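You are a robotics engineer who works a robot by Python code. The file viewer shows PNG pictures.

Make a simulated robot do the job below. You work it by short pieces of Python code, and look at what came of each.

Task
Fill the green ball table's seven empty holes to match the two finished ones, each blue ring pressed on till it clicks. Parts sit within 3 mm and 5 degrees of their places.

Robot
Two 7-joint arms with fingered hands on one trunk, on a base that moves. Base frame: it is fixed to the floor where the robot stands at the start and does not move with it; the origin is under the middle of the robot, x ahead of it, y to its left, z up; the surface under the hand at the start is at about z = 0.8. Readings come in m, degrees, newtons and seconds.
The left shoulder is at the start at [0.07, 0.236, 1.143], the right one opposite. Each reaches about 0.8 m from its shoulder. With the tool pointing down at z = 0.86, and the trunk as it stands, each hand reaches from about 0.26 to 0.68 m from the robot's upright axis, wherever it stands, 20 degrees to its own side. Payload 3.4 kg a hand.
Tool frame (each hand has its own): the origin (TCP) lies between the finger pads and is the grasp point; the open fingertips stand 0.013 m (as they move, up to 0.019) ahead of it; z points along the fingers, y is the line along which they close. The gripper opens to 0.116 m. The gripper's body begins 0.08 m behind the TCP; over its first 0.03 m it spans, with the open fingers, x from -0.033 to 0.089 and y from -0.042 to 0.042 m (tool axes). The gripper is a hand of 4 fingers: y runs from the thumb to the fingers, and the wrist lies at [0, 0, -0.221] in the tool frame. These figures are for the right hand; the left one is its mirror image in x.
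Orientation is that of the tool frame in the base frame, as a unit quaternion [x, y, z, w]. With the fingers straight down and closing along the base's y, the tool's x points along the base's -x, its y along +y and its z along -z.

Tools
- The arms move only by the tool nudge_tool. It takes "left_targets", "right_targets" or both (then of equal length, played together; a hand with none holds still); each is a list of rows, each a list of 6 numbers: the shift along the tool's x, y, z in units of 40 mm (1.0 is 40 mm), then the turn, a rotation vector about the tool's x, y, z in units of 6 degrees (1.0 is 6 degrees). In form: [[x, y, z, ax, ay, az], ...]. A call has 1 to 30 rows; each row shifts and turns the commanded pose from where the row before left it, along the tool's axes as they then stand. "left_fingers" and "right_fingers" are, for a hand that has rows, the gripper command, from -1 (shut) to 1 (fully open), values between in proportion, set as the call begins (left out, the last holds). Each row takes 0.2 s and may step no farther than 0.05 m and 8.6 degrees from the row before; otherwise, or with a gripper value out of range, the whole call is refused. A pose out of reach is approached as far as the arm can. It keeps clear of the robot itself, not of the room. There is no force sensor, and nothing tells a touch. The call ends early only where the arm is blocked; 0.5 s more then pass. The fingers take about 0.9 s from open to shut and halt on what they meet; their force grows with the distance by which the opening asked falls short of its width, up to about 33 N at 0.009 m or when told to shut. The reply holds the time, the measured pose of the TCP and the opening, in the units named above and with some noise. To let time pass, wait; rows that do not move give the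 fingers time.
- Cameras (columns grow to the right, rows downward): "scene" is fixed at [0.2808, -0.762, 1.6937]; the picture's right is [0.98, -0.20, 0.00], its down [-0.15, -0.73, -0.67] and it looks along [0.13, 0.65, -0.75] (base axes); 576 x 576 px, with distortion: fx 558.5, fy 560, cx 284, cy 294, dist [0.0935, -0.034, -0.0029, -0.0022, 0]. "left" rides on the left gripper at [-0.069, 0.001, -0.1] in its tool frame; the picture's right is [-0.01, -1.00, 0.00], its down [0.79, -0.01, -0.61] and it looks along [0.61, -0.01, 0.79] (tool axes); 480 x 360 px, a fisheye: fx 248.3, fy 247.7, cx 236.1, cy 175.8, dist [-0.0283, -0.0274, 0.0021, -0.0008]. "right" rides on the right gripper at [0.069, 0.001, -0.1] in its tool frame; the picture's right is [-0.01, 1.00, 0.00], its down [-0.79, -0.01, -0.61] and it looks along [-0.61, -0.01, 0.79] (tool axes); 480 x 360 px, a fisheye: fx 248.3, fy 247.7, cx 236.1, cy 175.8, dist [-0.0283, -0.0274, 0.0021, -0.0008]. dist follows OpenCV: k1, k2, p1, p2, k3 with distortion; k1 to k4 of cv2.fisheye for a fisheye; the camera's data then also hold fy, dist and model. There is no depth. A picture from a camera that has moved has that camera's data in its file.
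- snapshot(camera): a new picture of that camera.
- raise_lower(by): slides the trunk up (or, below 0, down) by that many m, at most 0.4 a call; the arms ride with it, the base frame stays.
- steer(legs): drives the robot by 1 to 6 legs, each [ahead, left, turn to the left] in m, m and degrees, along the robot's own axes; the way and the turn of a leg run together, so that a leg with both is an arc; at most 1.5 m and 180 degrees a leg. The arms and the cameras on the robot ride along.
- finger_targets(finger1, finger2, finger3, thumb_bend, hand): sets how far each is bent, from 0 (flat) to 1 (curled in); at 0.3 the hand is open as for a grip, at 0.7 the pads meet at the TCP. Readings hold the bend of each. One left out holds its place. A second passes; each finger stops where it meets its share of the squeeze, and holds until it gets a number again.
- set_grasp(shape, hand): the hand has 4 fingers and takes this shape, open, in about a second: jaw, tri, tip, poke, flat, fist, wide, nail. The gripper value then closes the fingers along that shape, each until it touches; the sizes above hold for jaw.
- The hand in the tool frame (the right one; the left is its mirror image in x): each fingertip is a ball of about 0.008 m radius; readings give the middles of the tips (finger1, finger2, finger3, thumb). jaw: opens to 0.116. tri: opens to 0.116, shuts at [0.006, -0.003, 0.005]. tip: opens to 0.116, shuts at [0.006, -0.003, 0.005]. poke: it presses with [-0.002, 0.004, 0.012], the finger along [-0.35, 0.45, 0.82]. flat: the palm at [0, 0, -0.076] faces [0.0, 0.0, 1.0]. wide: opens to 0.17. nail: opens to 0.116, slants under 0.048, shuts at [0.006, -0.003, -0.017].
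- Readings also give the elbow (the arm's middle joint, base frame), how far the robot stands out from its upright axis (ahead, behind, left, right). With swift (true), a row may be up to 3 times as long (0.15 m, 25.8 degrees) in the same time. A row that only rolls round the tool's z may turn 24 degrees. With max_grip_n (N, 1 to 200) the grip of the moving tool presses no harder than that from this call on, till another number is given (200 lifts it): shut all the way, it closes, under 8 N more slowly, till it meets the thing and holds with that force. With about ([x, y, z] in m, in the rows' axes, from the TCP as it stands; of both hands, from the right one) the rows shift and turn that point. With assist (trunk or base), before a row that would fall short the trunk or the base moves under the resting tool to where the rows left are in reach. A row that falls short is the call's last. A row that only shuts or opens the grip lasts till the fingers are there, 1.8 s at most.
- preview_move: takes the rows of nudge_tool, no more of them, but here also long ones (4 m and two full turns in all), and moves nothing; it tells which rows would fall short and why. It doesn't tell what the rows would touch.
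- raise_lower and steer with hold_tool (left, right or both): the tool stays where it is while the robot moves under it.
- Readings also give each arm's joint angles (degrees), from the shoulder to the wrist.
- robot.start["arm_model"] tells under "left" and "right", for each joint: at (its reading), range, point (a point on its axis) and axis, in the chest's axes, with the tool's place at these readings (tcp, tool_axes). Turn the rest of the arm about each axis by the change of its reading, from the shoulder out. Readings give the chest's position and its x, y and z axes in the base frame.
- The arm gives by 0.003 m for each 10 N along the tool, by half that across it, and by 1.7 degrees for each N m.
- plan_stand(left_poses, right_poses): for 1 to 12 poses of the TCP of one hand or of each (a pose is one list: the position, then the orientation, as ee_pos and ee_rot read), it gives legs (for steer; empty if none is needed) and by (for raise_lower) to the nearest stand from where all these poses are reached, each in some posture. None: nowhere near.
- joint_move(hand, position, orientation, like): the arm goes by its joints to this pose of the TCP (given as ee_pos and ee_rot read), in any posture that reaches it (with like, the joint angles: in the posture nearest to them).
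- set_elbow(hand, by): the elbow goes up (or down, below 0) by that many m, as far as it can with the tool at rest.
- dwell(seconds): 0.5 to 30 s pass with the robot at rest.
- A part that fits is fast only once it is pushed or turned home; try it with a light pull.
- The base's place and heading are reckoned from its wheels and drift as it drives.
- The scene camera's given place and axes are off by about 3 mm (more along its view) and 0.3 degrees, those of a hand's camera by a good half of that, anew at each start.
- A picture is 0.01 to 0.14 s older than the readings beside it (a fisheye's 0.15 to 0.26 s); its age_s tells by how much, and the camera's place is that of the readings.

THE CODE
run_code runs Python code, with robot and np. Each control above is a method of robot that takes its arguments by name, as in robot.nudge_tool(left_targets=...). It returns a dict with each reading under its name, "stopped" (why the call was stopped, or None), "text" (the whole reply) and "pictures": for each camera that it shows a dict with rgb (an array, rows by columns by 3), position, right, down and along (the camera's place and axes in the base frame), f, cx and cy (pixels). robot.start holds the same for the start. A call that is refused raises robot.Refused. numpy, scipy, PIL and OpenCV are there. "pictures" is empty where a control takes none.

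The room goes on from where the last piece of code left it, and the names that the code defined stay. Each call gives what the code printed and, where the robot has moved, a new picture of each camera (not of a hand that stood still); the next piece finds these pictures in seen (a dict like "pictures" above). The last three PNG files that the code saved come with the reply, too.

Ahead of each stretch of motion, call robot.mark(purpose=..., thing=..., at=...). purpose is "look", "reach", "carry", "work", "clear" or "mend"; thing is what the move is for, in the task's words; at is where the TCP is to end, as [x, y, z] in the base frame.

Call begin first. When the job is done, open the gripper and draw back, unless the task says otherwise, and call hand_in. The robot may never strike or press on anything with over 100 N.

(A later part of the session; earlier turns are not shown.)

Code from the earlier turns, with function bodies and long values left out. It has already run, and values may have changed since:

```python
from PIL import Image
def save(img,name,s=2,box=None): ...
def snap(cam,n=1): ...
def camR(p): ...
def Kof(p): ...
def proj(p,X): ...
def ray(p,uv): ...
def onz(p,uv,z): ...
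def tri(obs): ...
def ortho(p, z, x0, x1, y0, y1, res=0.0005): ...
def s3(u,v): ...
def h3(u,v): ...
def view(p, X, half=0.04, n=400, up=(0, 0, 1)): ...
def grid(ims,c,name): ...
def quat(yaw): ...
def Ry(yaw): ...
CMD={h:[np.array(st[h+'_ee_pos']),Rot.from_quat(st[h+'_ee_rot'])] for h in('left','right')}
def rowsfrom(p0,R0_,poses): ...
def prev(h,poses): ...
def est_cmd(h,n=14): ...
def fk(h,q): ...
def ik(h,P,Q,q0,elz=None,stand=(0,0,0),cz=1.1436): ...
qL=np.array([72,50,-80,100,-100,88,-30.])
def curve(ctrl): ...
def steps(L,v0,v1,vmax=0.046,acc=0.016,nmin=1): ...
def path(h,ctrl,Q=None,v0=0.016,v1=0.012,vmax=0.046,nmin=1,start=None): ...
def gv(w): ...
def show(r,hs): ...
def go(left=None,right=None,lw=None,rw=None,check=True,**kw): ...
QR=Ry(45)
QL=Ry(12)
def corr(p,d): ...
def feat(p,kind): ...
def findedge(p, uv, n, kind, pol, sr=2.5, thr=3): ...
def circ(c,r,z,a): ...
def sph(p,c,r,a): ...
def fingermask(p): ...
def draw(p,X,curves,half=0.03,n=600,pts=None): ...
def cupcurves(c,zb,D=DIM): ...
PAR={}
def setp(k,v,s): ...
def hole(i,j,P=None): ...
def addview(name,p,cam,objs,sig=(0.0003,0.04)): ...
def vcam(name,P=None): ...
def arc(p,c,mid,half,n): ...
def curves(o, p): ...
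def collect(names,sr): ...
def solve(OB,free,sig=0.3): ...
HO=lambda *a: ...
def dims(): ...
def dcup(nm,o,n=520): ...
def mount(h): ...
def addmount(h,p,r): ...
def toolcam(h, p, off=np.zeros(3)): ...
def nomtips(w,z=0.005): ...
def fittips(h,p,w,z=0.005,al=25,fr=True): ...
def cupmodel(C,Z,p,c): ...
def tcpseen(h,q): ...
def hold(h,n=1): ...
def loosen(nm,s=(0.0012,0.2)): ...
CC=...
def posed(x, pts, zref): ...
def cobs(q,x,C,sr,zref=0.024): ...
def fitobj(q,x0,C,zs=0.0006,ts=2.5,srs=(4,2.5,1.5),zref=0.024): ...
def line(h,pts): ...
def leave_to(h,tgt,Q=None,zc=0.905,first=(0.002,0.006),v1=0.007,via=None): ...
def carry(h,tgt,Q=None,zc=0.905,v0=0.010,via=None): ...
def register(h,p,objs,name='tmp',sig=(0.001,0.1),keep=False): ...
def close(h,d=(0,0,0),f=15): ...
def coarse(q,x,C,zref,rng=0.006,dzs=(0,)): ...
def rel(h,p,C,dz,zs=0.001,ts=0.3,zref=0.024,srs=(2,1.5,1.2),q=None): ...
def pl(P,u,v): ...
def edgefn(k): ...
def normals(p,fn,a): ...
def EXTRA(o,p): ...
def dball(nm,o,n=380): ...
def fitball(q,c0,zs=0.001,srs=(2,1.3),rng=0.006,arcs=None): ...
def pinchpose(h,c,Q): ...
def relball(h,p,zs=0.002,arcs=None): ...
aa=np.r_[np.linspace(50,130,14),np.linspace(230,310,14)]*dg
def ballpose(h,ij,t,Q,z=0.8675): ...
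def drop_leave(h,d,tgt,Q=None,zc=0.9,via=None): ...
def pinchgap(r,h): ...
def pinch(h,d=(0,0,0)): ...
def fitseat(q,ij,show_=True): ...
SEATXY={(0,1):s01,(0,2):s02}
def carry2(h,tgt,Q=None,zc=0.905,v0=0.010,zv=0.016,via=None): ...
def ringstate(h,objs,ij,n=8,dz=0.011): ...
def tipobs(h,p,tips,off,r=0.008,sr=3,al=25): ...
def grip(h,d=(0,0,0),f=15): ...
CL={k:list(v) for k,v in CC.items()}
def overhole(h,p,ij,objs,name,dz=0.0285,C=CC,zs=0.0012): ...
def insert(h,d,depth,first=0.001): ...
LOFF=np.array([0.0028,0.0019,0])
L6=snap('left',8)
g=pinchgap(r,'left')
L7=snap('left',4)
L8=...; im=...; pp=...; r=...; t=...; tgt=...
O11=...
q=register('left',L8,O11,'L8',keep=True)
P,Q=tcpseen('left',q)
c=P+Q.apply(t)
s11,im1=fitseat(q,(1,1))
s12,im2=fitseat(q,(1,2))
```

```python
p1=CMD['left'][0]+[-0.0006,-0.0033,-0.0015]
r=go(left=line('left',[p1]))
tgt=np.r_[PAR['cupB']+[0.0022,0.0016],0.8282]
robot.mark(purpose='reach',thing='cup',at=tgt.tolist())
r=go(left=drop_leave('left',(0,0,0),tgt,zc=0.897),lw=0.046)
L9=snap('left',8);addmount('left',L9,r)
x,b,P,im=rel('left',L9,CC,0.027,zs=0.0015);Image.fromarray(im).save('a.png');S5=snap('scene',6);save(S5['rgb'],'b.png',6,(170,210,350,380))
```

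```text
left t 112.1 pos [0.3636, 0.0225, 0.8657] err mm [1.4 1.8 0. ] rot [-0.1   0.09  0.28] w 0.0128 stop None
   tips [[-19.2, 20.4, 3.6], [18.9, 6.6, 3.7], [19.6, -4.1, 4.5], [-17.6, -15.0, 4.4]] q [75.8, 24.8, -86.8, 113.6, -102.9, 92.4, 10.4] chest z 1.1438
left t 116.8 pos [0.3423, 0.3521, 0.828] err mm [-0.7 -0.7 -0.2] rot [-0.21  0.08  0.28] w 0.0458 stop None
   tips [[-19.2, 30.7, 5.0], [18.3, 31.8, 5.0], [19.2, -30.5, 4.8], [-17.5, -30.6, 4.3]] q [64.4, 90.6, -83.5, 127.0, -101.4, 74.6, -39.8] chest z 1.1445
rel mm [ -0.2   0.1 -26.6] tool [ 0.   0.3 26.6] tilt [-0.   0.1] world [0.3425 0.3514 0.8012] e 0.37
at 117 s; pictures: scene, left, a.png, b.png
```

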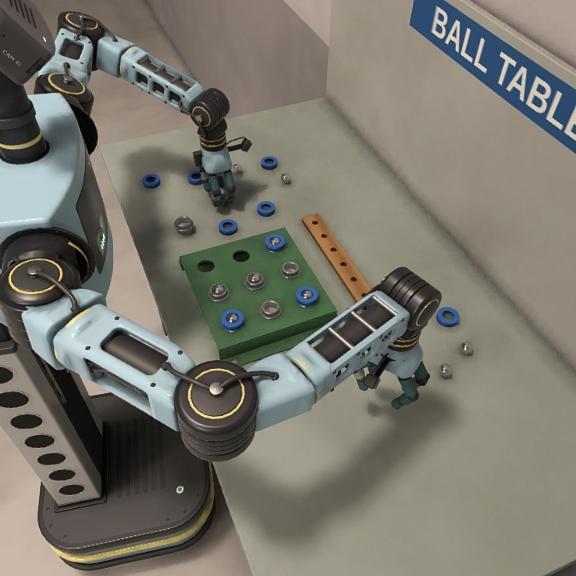

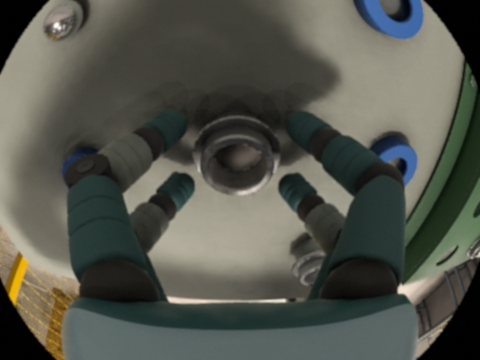

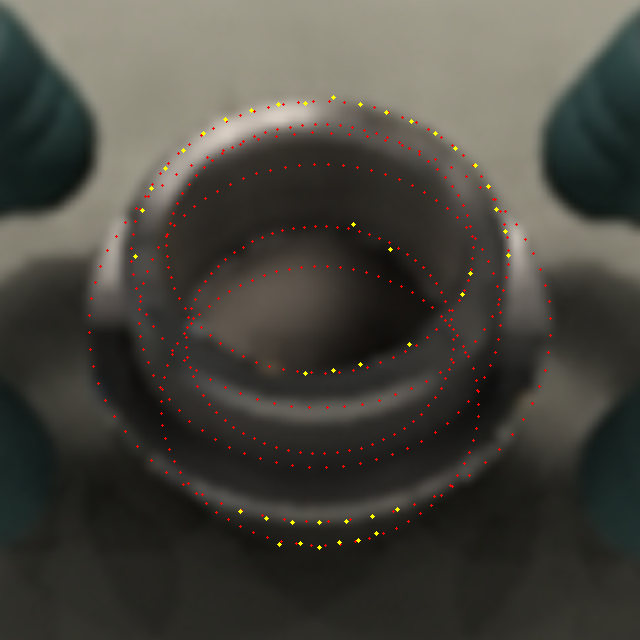

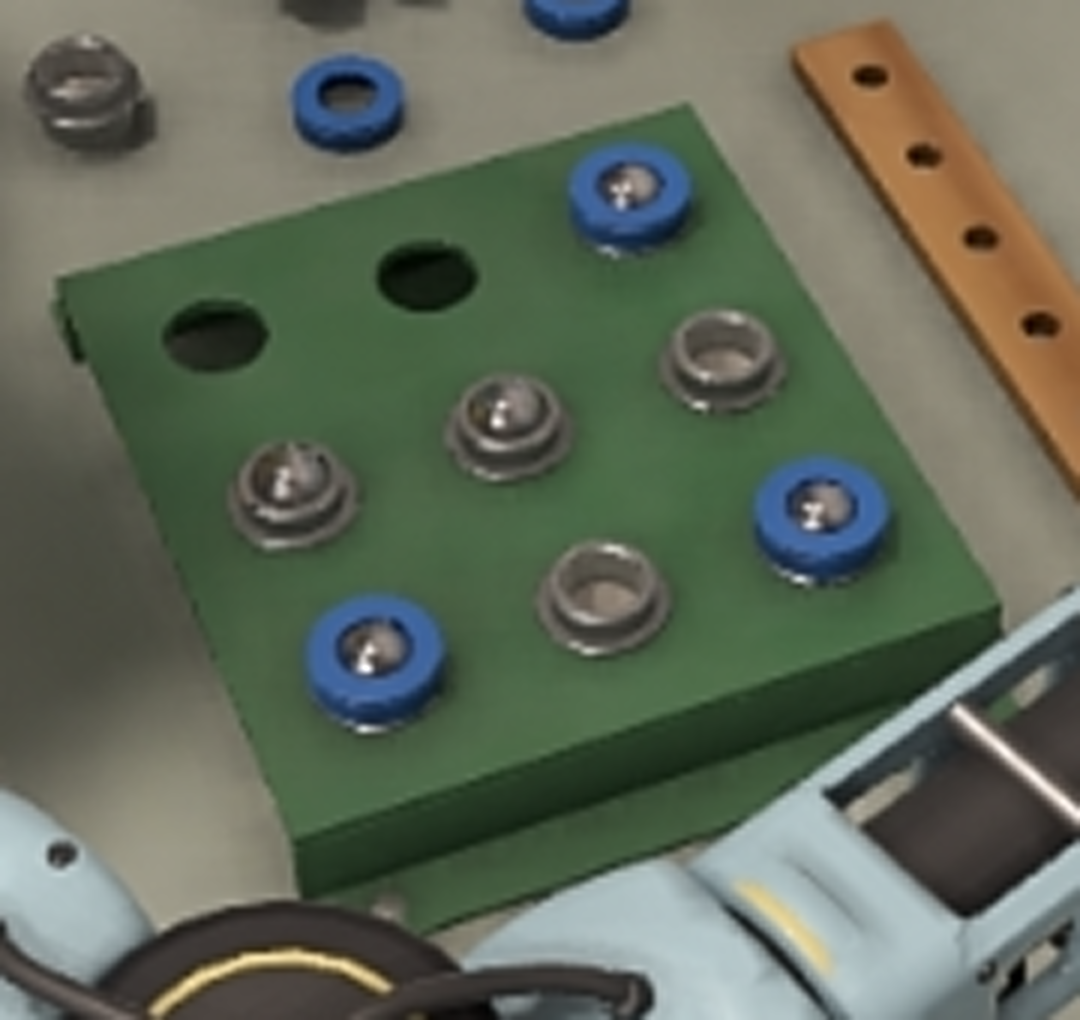

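```python
def goodcup(r,h):
    t=np.abs(np.array(r[h+'_fingertips'])[:,1]);return 0.013<t.mean()<0.0195 and t.min()>0.010
r=grip('left')
if goodcup(r,'left'):
    hxy=hole(1,0);robot.mark(purpose='carry',thing='cup',at=[*map(float,hxy),0.853])
    tgt=np.r_[hxy+[0.0015,0.002],0.873];pp=carry2('left',tgt,zc=0.905,zv=0.012)
    r=go(left=pp);L10=snap('left',8);addmount('left',L10,r);save(L10['rgb'],'b.png',3)
    O10=[('edge',3,-0.04,0.08),('edge',0,0.05,0.12),('hole',0,0),'ringA','ringD',('done',2,0),('done',0,2),('seat',1,2),('seat',1,1),('edge',2,-0.05,0.05)]
    d,gap=overhole('left',L10,(1,0),O10,'L10',dz=0.0275,C=CL)
```

```text
left t 118.3 pos [0.3435, 0.3506, 0.8302] err mm [ 0.5 -2.2  2. ] rot [-0.1   0.09  0.16] w 0.0234 stop None
   tips [[-19.2, 15.4, 3.4], [18.4, 16.8, 2.2], [19.9, -16.7, 2.1], [-18.4, -15.8, 3.3]] q [64.5, 90.5, -83.3, 127.2, -101.3, 74.9, -39.6] chest z 1.1434
left t 121.4 pos [0.3641, 0.1094, 0.8718] err mm [-0.2 -1.6 -1.2] rot [ 0.    0.22 -0.31] w 0.0209 stop None
   tips [[-18.1, 16.1, 3.3], [18.6, 14.8, 3.0], [18.8, -17.6, 4.3], [-20.4, -14.4, 3.2]] q [76.0, 43.6, -85.0, 124.4, -101.0, 91.7, 2.0] chest z 1.1397
reg [ 0.4  1.4  0.4 -1.1  1.4 -2.4] [0.2 0.2 0.1 1.1 0.9 0.6] 0.18
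rel mm [  1.7  -0.8 -28.4] tool [-1.6 -1.1 28.4] tilt [ 3.3 -0.4] world [0.3638 0.1066 0.8442] e 0.4
corr mm [-1.19  1.25] gap 3.9 [0.3621 0.1074 0.8727]
at 121 s; pictures: scene, left, b.png, a.png
```

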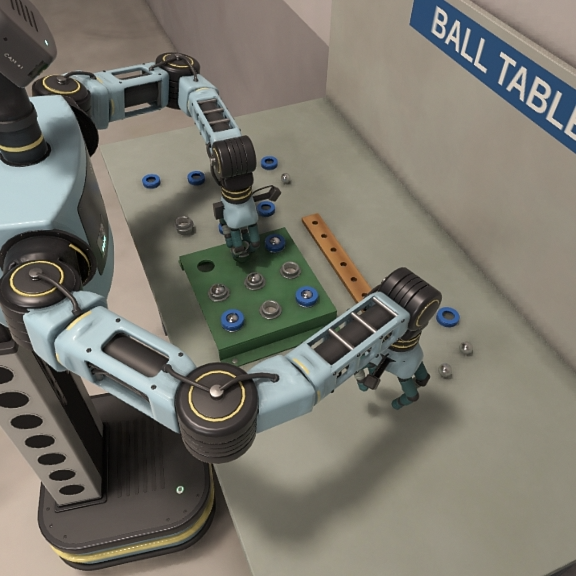

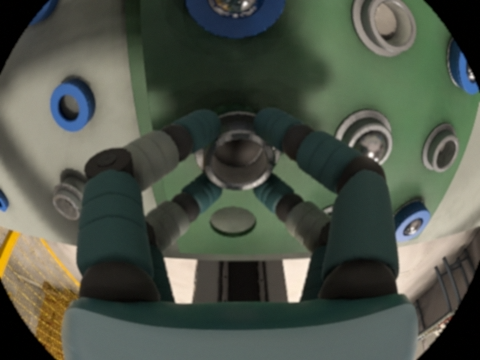

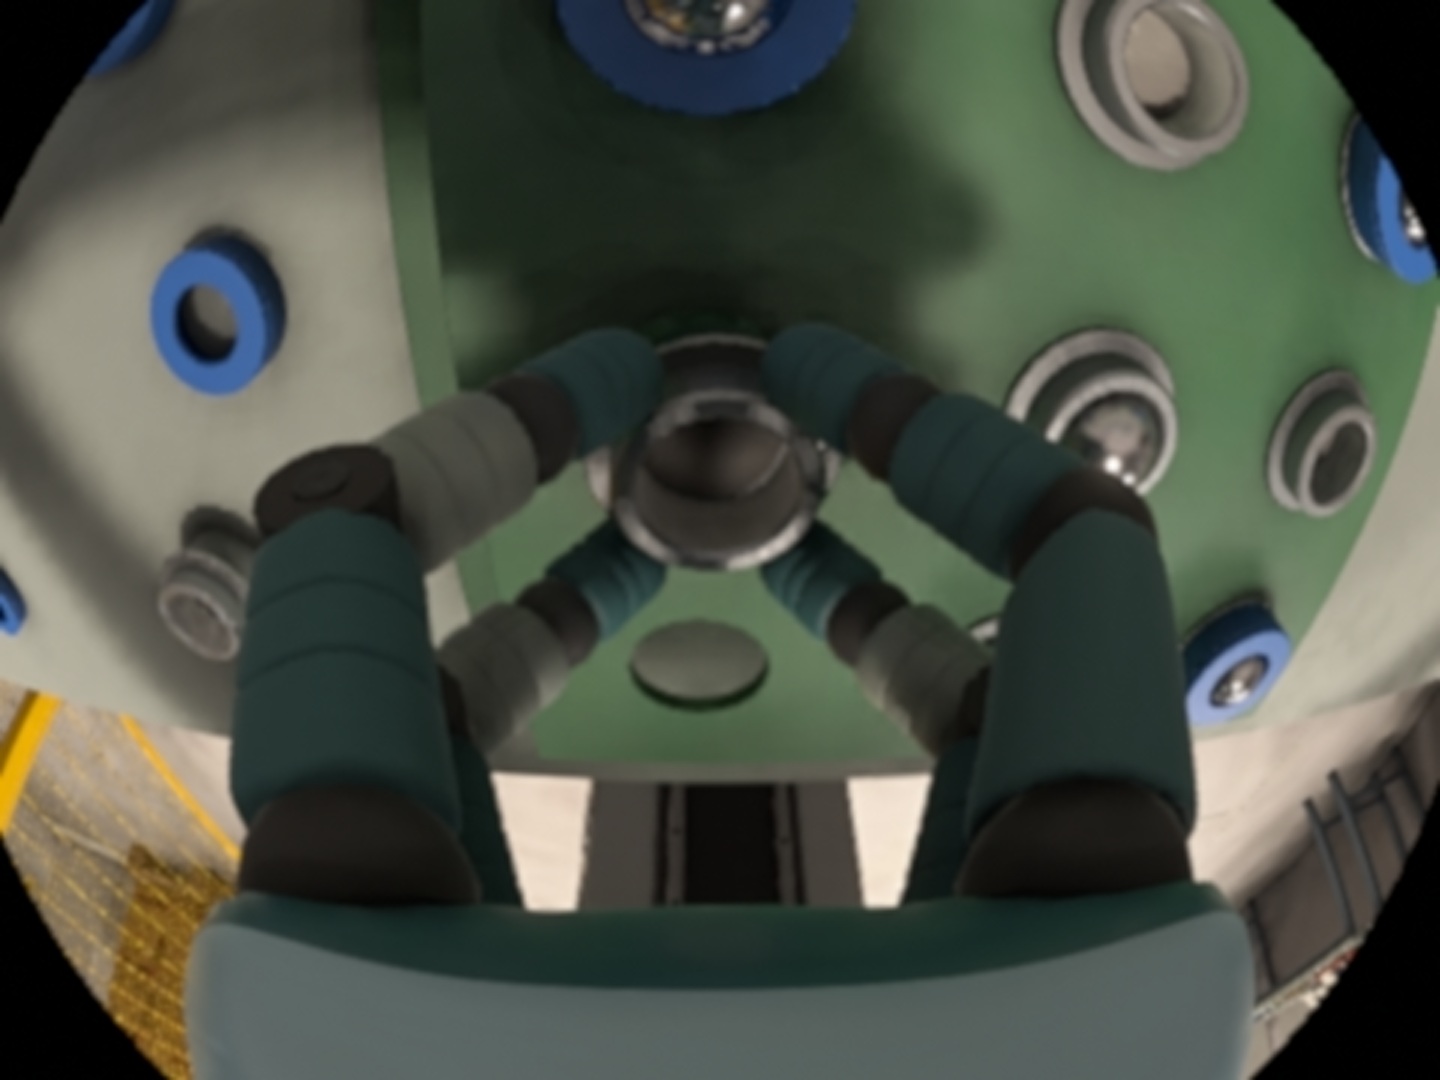

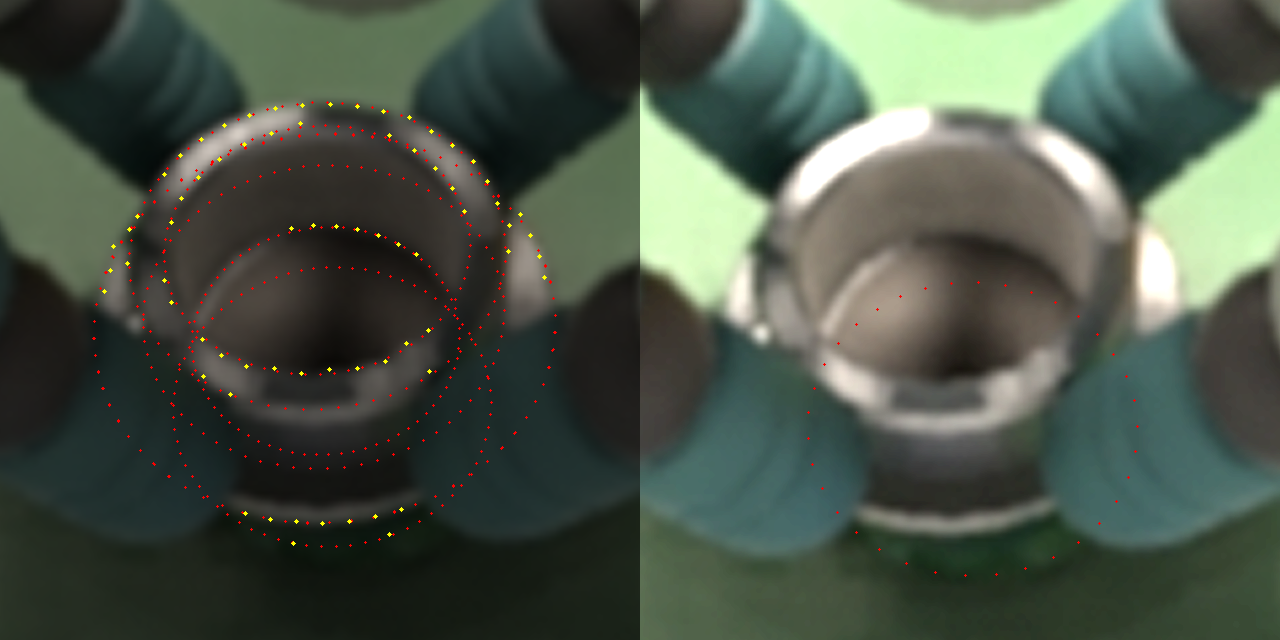

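```python
p0=CMD['left'][0].copy();D=gap+0.0160
r=go(left=line('left',[p0+[-0.0012,0.0013,-0.0005],p0+[-0.0012,0.0013,-0.004],p0+[-0.0012,0.0015,-0.010],p0+[-0.0012,0.0018,-D+0.002],p0+[-0.0012,0.0019,-D]]))
L11=snap('left',3);save(L11['rgb'],'a.png',5,(120,60,360,260))
```

```text
left t 122.8 pos [0.3637, 0.113, 0.8541] err mm [0.6 0.1 1. ] rot [-0.1   0.09 -0.31] w 0.021 stop None
   tips [[-18.1, 16.1, 3.3], [18.6, 14.8, 3.0], [18.8, -17.6, 4.3], [-20.4, -14.4, 3.2]] q [74.1, 44.3, -86.6, 124.1, -103.8, 89.8, 1.3] chest z 1.1398
at 123 s; pictures: scene, left, a.png
```

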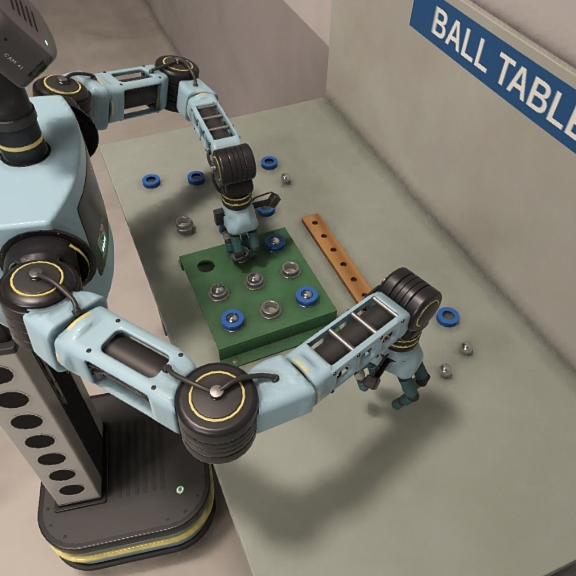

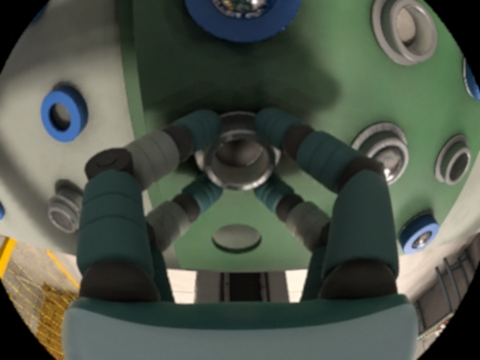

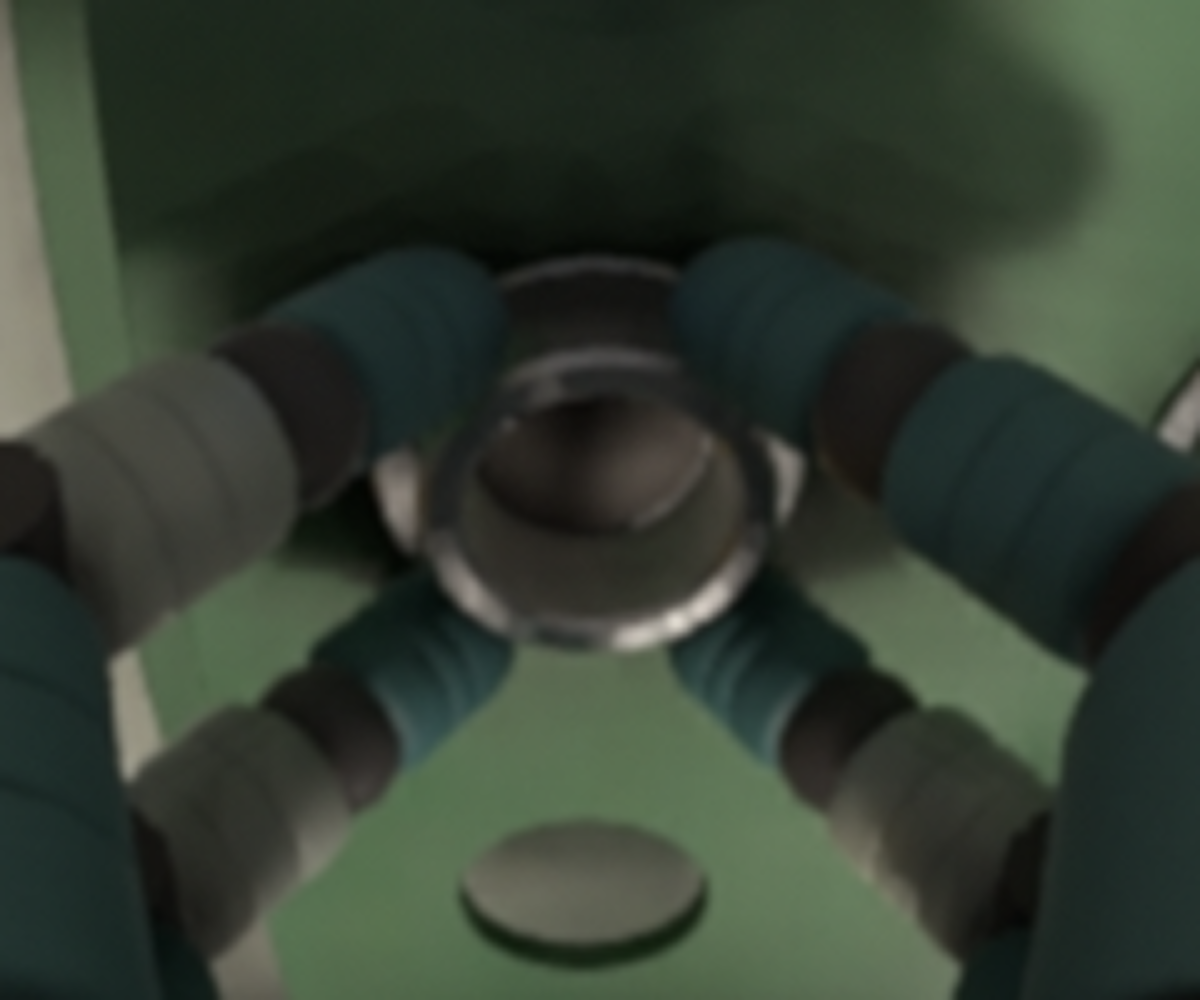

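```python
for k,P in dict(cupA=(0.2495,0.26,0.829),cupAh=(0.2495,0.26,0.865),ringE=(0.183,0.455,0.815),ringEh=(0.183,0.455,0.88),h00=(0.287,0.095,0.895),h00b=(0.268,0.091,0.895),ringC=(0.494,0.477,0.815)).items():
    q_,e,el=ik('left',P,QL,qL,cz=1.24);print(k,q_.round(0),round(e,1))
tgt=np.array([0.315,0.175,0.89])
robot.mark(purpose='reach',thing='cup',at=[*map(float,PAR['cupA']),0.829])
p0,R=CMD['left'];pre=[(p0+[0,0,dz],R) for dz in(0.002,0.006)]
r=go(left=pre+path('left',[np.r_[p0[:2],0.89],tgt],v0=0.018,v1=0.014,start=pre[-1]),lw=0.046)
r=robot.raise_lower(by=0.10,hold_tool='both');print(r['text'])
for h in CMD: CMD[h]=est_cmd(h);print(CMD[h][0],np.degrees((CMD[h][1]*(QL if h=='left' else QR).inv()).as_rotvec()))
```

```text
cupA [  51.   80.  -98.  138. -132.   66.  -11.] 0.0
cupAh [  55.   85.  -96.  143. -126.   70.  -12.] 0.0
ringE [  52.  112. -108.  125. -115.   39.  -56.] 0.0
ringEh [  59.  124. -103.  133. -106.   50.  -66.] 0.0
h00 [  59.   42.  -89.  133. -120.   91.   12.] 0.0
h00b [  58.   42.  -90.  135. -122.   92.   15.] 0.0
ringC [ 59.  59. -81.  60. -95.  67. -77.] 0.0
left t 124.5 pos [0.3149, 0.1742, 0.8903] err mm [-0.1 -0.8  0.3] rot [-0.2  -0.03 -0.19] w 0.0452 stop None
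   tips [[-18.1, 31.0, 5.0], [18.7, 31.0, 5.4], [18.9, -32.7, 4.4], [-18.8, -30.9, 4.5]] q [75.4, 62.2, -82.3, 140.4, -98.5, 91.7, -0.6] chest z 1.1397
time: 126.6
left_ee_pos: [0.3151, 0.1746, 0.8898]
left_ee_rot: [-0.103, 0.995, 0.0, 0.0]
left_grip_width: 0.0452
left_shape: jaw
left_bend: [0.54, 0.54, 0.54, 0.55]
left_fingertips: [[-0.0181, 0.031, 0.005], [0.0187, 0.031, 0.0054], [0.0189, -0.0327, 0.0044], [-0.0188, -0.0309, 0.0045]]
left_joint angles: [65.5, 59.7, -93.6, 133.6, -116.4, 80.9, -1.7]
left_elbow: [0.221, 0.4586, 1.1699]
right_ee_pos: [0.5497, -0.2999, 0.8986]
right_ee_rot: [-0.383, 0.924, 0.001, 0.0]
right_grip_width: 0.0445
right_shape: tri
right_bend: [0.55, 0.55, 0.55, 0.54]
right_fingertips: [[0.0192, 0.0299, 0.0043], [-0.0187, 0.03, 0.0049], [-0.0183, -0.0302, 0.0043], [0.0192, -0.0302, 0.0041]]
right_joint angles: [75.2, 46.5, -88.9, 73.9, -97.2, 77.9, 73.0]
right_elbow: [0.272, -0.4194, 1.1882]
trunk travel left (down, up): [-0.75, 0.19]
robot x, y, heading: [0.0022, 0.0011, 0.2]
stands out: [0.615, 0.263, 0.519, 0.477]
chest position: [0.0029, -0.0005, 1.2406]
chest axes: [[1.0, 0.0, -0.0026], [0.0, 1.0, 0.0002], [0.0026, -0.0002, 1.0]]
left [-0.0001 -0.0014 -0.0002] [0.04 0.02 0.01] 0.00019231877936960146
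[0.3149 0.1736 0.8898] [0.0091 0.0265 0.0182]
right [-0.0004  0.0001 -0.0005] [ 0.04  0.08 -0.01] 0.0001470810561214237
[ 0.5496 -0.2999  0.8995] [ 0.0396  0.0794 -0.0127]
at 127 s; pictures: scene, left
```

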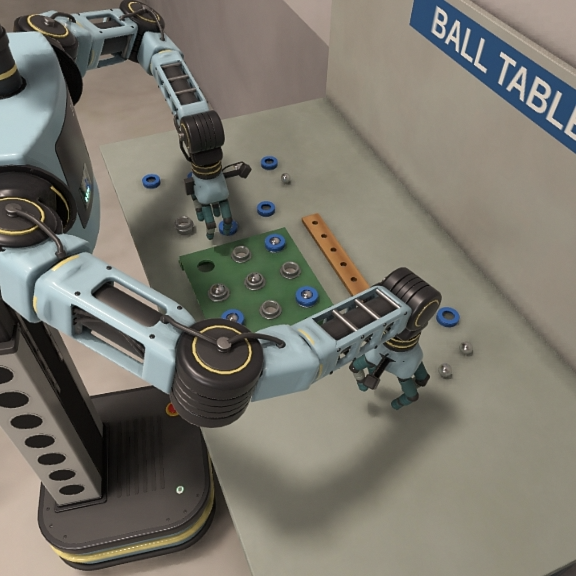

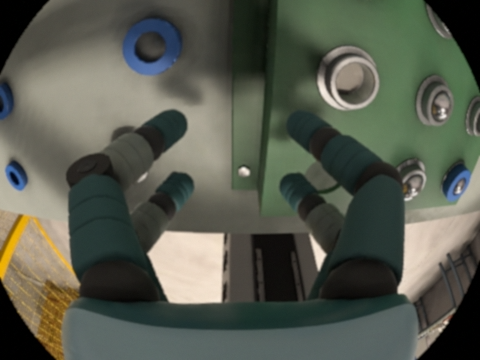

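```python
L12=snap('left',8)
q=register('left',L12,['ringA','ringE','ringD',('done',0,2),('edge',3,-0.12,0.02),('edge',0,0.09,0.13),('hole',0,0),('seat',1,1)],'L12',keep=True)
s10,im1=fitseat(q,(1,0));SEATXY[(1,0)]=s10;P,Q=tcpseen('left',q);print(CMD['left'][0]-P)
tgt=np.r_[PAR['cupA']+[0.0018,0.0016],0.8284]
pp=path('left',[np.r_[tgt[:2],0.874],np.r_[tgt[:2],0.852],tgt],QL,v0=0.016,v1=0.006);print(np.array([p for p,_ in pp]).round(3))
r=go(left=pp+[pp[-1]])
L13=snap('left',8);addmount('left',L13,r)
x,b,P,im=rel('left',L13,CL,0.027,zs=0.0015);grid([im,im1],2,'a.png')
```

```text
reg [-0.7 -0.1  0.8 -0.6  0.8 -1.7] [0.2 0.3 0.1 1.3 0.6 0.6] 0.26
seat (1, 0) [0.53 0.95] 0.45
[0.0018 0.0012 0.0008]
[[0.306 0.185 0.888]
 [0.288 0.208 0.883]
 [0.263 0.241 0.874]
 [0.249 0.26  0.854]
 [0.249 0.26  0.834]
 [0.249 0.26  0.828]]
left t 128.6 pos [0.2473, 0.2604, 0.827] err mm [-1.5  0.7 -1.4] rot [-0.11 -0.01 -0.18] w 0.0449 stop None
   tips [[-18.1, 31.0, 5.0], [18.7, 31.0, 5.4], [18.9, -32.7, 4.4], [-18.8, -30.9, 4.5]] q [54.1, 80.6, -101.7, 138.3, -132.1, 65.4, -10.3] chest z 1.2406
rel mm [  3.3  -1.1 -25.6] tool [-3.  -1.7 25.6] tilt [ 0.1 -0.2] world [0.2499 0.2578 0.8012] e 0.53
at 129 s; pictures: scene, left, a.png
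```

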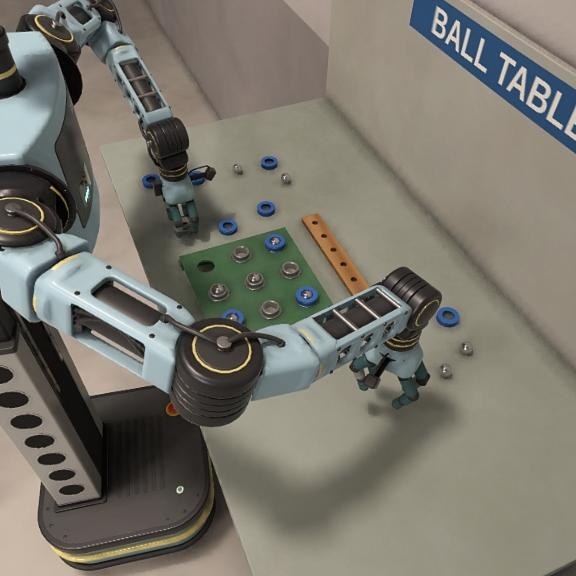

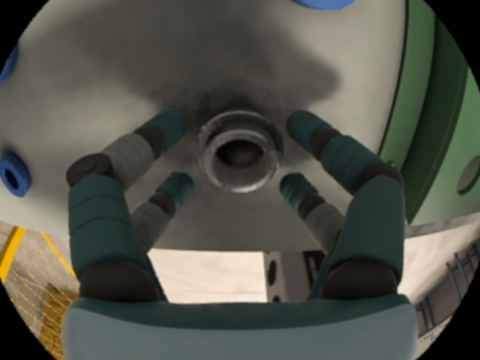

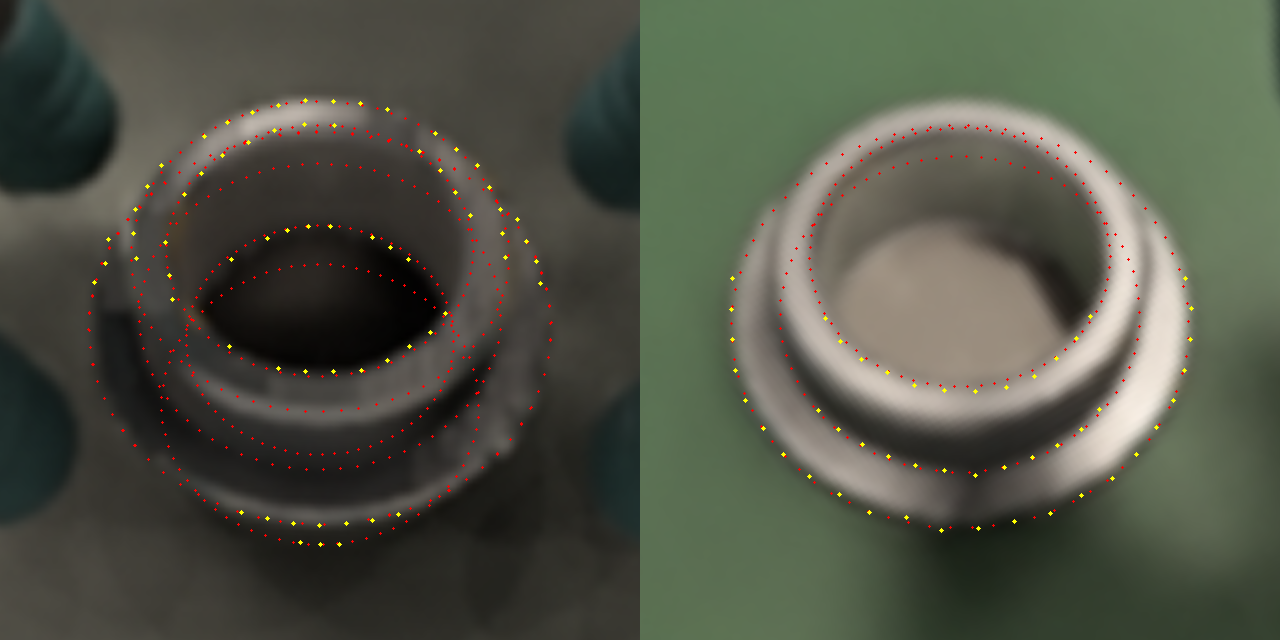

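```python
r=grip('left',(0.0031,-0.0012,0.0016))
if goodcup(r,'left'):
    hxy=hole(0,0);robot.mark(purpose='carry',thing='cup',at=[*map(float,hxy),0.853])
    tgt=np.r_[hxy+[0.001,0.002],0.874];p0=CMD['left'][0]
    pp=path('left',[np.r_[p0[:2],0.872],np.r_[p0[:2]*0.7+tgt[:2]*0.3,0.893],np.r_[tgt[:2],0.897],tgt],v0=0.010,v1=0.005);pp+=[pp[-1]]*2;print(np.array([p for p,_ in pp]).round(3))
    r=go(left=pp);L14=snap('left',8);addmount('left',L14,r);save(L14['rgb'],'b.png',3)
```

```text
left t 130.0 pos [0.2517, 0.2591, 0.8313] err mm [-0.2  0.6  1.3] rot [-0.11 -0.01 -0.18] w 0.0209 stop None
   tips [[-18.8, 15.3, 3.6], [18.6, 18.4, 4.4], [18.8, -17.5, 4.5], [-18.6, -15.5, 2.8]] q [54.6, 80.3, -101.2, 138.3, -131.2, 66.0, -10.5] chest z 1.2408
[[0.252 0.258 0.839]
 [0.253 0.253 0.862]
 [0.259 0.225 0.886]
 [0.267 0.184 0.893]
 [0.276 0.142 0.895]
 [0.282 0.109 0.891]
 [0.285 0.096 0.879]
 [0.285 0.095 0.874]
 [0.285 0.095 0.874]
 [0.285 0.095 0.874]]
left t 131.3 pos [0.2581, 0.2327, 0.8795] err mm [-27.2 137.7   5.5] rot [ 0.    0.   -0.18] w 0.0193 stop None
   tips [[-19.0, 15.6, 3.7], [18.7, 17.6, 4.2], [18.8, -17.5, 4.5], [-18.9, -14.1, 4.5]] q [58.9, 78.5, -95.8, 144.6, -124.1, 75.0, -7.1] chest z 1.2404
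at 131 s; pictures: scene, left, b.png
```

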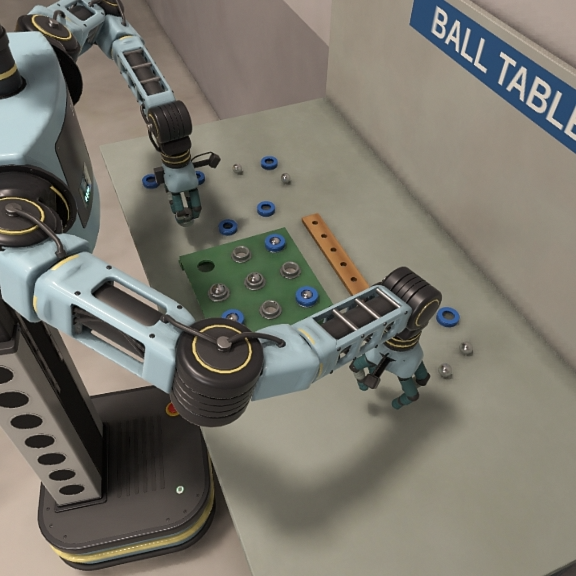

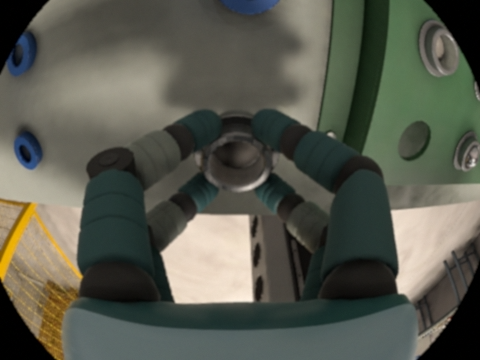

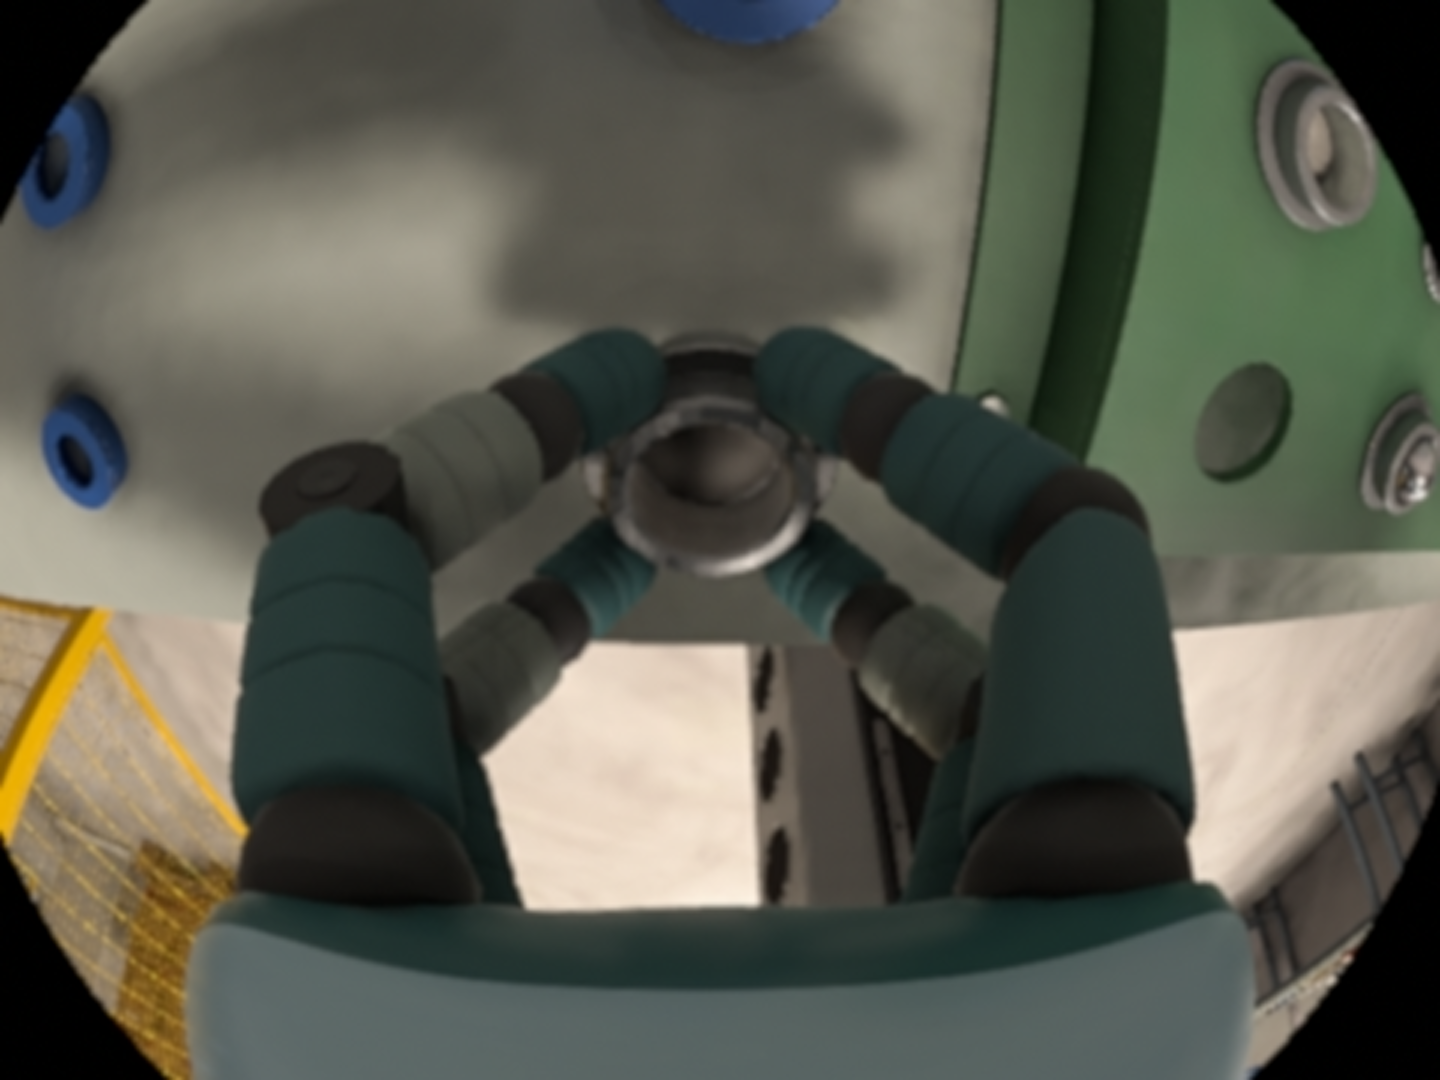

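```python
print(r['text'])
CMD['left']=[np.array(r['left_ee_pos']),QL];CMD['left']=est_cmd('left');print(CMD['left'][0],np.degrees((CMD['left'][1]*QL.inv()).as_rotvec()))
x,b,P,im=rel('left',L14,CL,0.028,zs=0.0012,ts=3);Image.fromarray(im).save('a.png')
```

```text
time: 131.3
left_ee_pos: [0.2581, 0.2327, 0.8795]
left_ee_rot: [-0.103, 0.995, 0.0, 0.0]
left_grip_width: 0.0193
left_shape: jaw
left_bend: [0.66, 0.64, 0.64, 0.64]
left_fingertips: [[-0.019, 0.0156, 0.0037], [0.0187, 0.0176, 0.0042], [0.0188, -0.0175, 0.0045], [-0.0189, -0.0141, 0.0045]]
left_joint angles: [58.9, 78.5, -95.8, 144.6, -124.1, 75.0, -7.1]
left_elbow: [0.1375, 0.5001, 1.1973]
left hand out of reach, approached as far as the arm can: row 3 (row 3: joint 4 at its end (1 is at the shoulder); short by 0.01 m and 0.0 degrees)
right_ee_pos: [0.5505, -0.2997, 0.8992]
right_ee_rot: [-0.383, 0.924, 0.0, 0.0]
right_grip_width: 0.0445
right_shape: tri
right_bend: [0.55, 0.55, 0.55, 0.54]
right_fingertips: [[0.0192, 0.0299, 0.0043], [-0.0187, 0.03, 0.0049], [-0.0183, -0.0302, 0.0043], [0.0192, -0.0302, 0.0041]]
right_joint angles: [75.3, 46.4, -88.9, 73.9, -97.2, 77.9, 73.0]
right_elbow: [0.2729, -0.4125, 1.187]
left joints allow a turn about the tool's z of: [160.0, -180.0]
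trunk travel left (down, up): [-0.75, 0.19]
robot x, y, heading: [0.0022, 0.0011, 0.2]
stands out: [0.615, 0.263, 0.56, 0.477]
chest position: [0.0031, 0.0005, 1.2404]
chest axes: [[1.0, 0.0, -0.0024], [0.0, 1.0, -0.0002], [0.0024, 0.0002, 1.0]]
left [ 0.0004 -0.0006  0.0003] [ 0.01  0.14 -0.01] 0.00015998569954551653
[0.2585 0.2321 0.8798] [ 0.0125  0.1356 -0.011 ]
rel mm [ -0.7  -0.2 -30.1] tool [ 0.7 -0.  30.1] tilt [-0.5 -0.6] world [0.2564 0.2316 0.8495] e 0.38
at 131 s; pictures: scene, a.png
```

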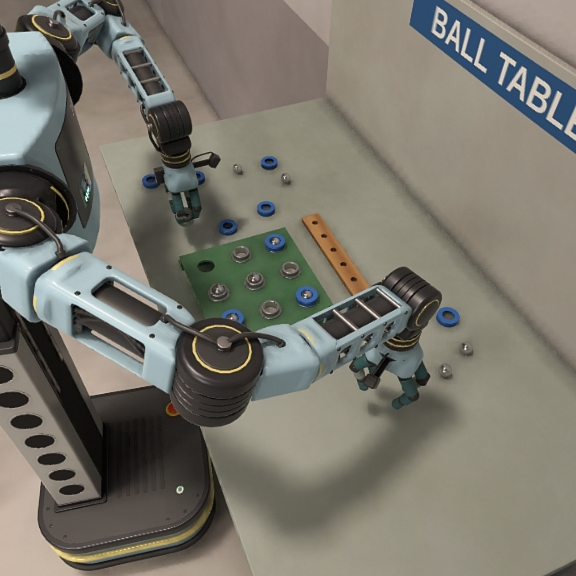

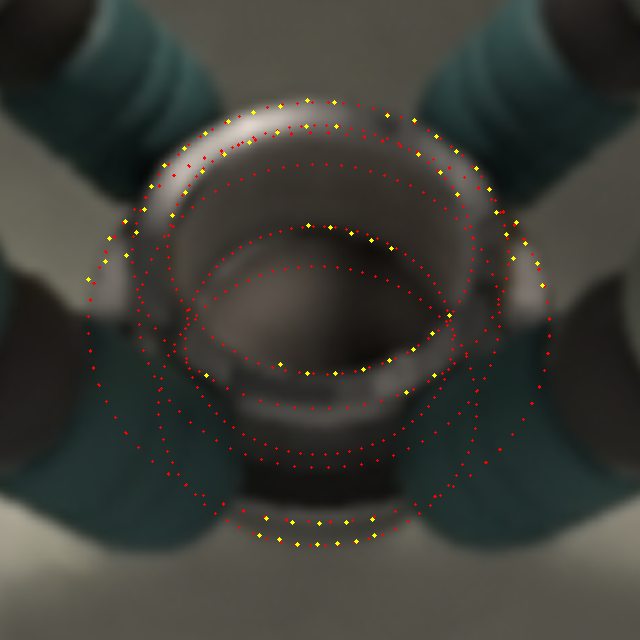

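```python
_go=go
def go(**k):
    r=_go(**k)
    if 'out of reach' in r['text'] or r['stopped']:
        print([l for l in r['text'].split('\n') if 'out of reach' in l])
        for h in('left','right'):
            if k.get(h) is not None: CMD[h]=[np.array(r[h+'_ee_pos']),CMD[h][1]];CMD[h]=est_cmd(h)
        raise RuntimeError('ended early')
    return r
tgt=np.r_[hole(0,0)+[0.002,0.002],0.876]
pp=path('left',[[0.283,0.195,0.884],np.r_[tgt[:2],0.893],tgt],QL,v0=0.016,v1=0.005);pp+=[pp[-1]]*2;print(np.array([p for p,_ in pp]).round(3))
r=go(left=pp);L14=snap('left',8);addmount('left',L14,r);save(L14['rgb'],'b.png',3)
O00=[('edge',3,-0.12,0.0),('edge',0,0.05,0.12),('edge',0,-0.13,-0.06),'ringA','ringE',('done',0,2),('seat',1,2),('seat',1,1),('seat',1,0)]
setp('s10',s10-hole(1,0),0.0003)
d,gap=overhole('left',L14,(0,0),O00,'L14',dz=0.0295,C=CL)
```

```text
[[0.266 0.219 0.881]
 [0.277 0.191 0.884]
 [0.284 0.148 0.888]
 [0.286 0.113 0.889]
 [0.286 0.096 0.881]
 [0.286 0.095 0.876]
 [0.286 0.095 0.876]
 [0.286 0.095 0.876]]
left t 132.9 pos [0.286, 0.0943, 0.8732] err mm [-0.3 -0.7 -2.8] rot [-0.    0.   -0.18] w 0.0194 stop None
   tips [[-19.0, 15.6, 3.7], [18.7, 17.6, 4.2], [18.8, -17.5, 4.5], [-19.3, -14.0, 3.4]] q [61.8, 41.9, -95.4, 130.8, -121.9, 86.0, 12.9] chest z 1.2404
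reg [ 0.1  1.1  0.4 -1.1  0.2  0.2] [0.2 0.2 0.2 1.4 1.  0.7] 0.23
rel mm [ -1.   -0.2 -30.3] tool [ 0.9  0.  30.3] tilt [ 0.1 -1.1] world [0.2833 0.0942 0.8453] e 0.39
corr mm [ 0.57 -1.2 ] gap 4.9 [0.2843 0.0943 0.8756]
at 133 s; pictures: scene, left, b.png, a.png
```

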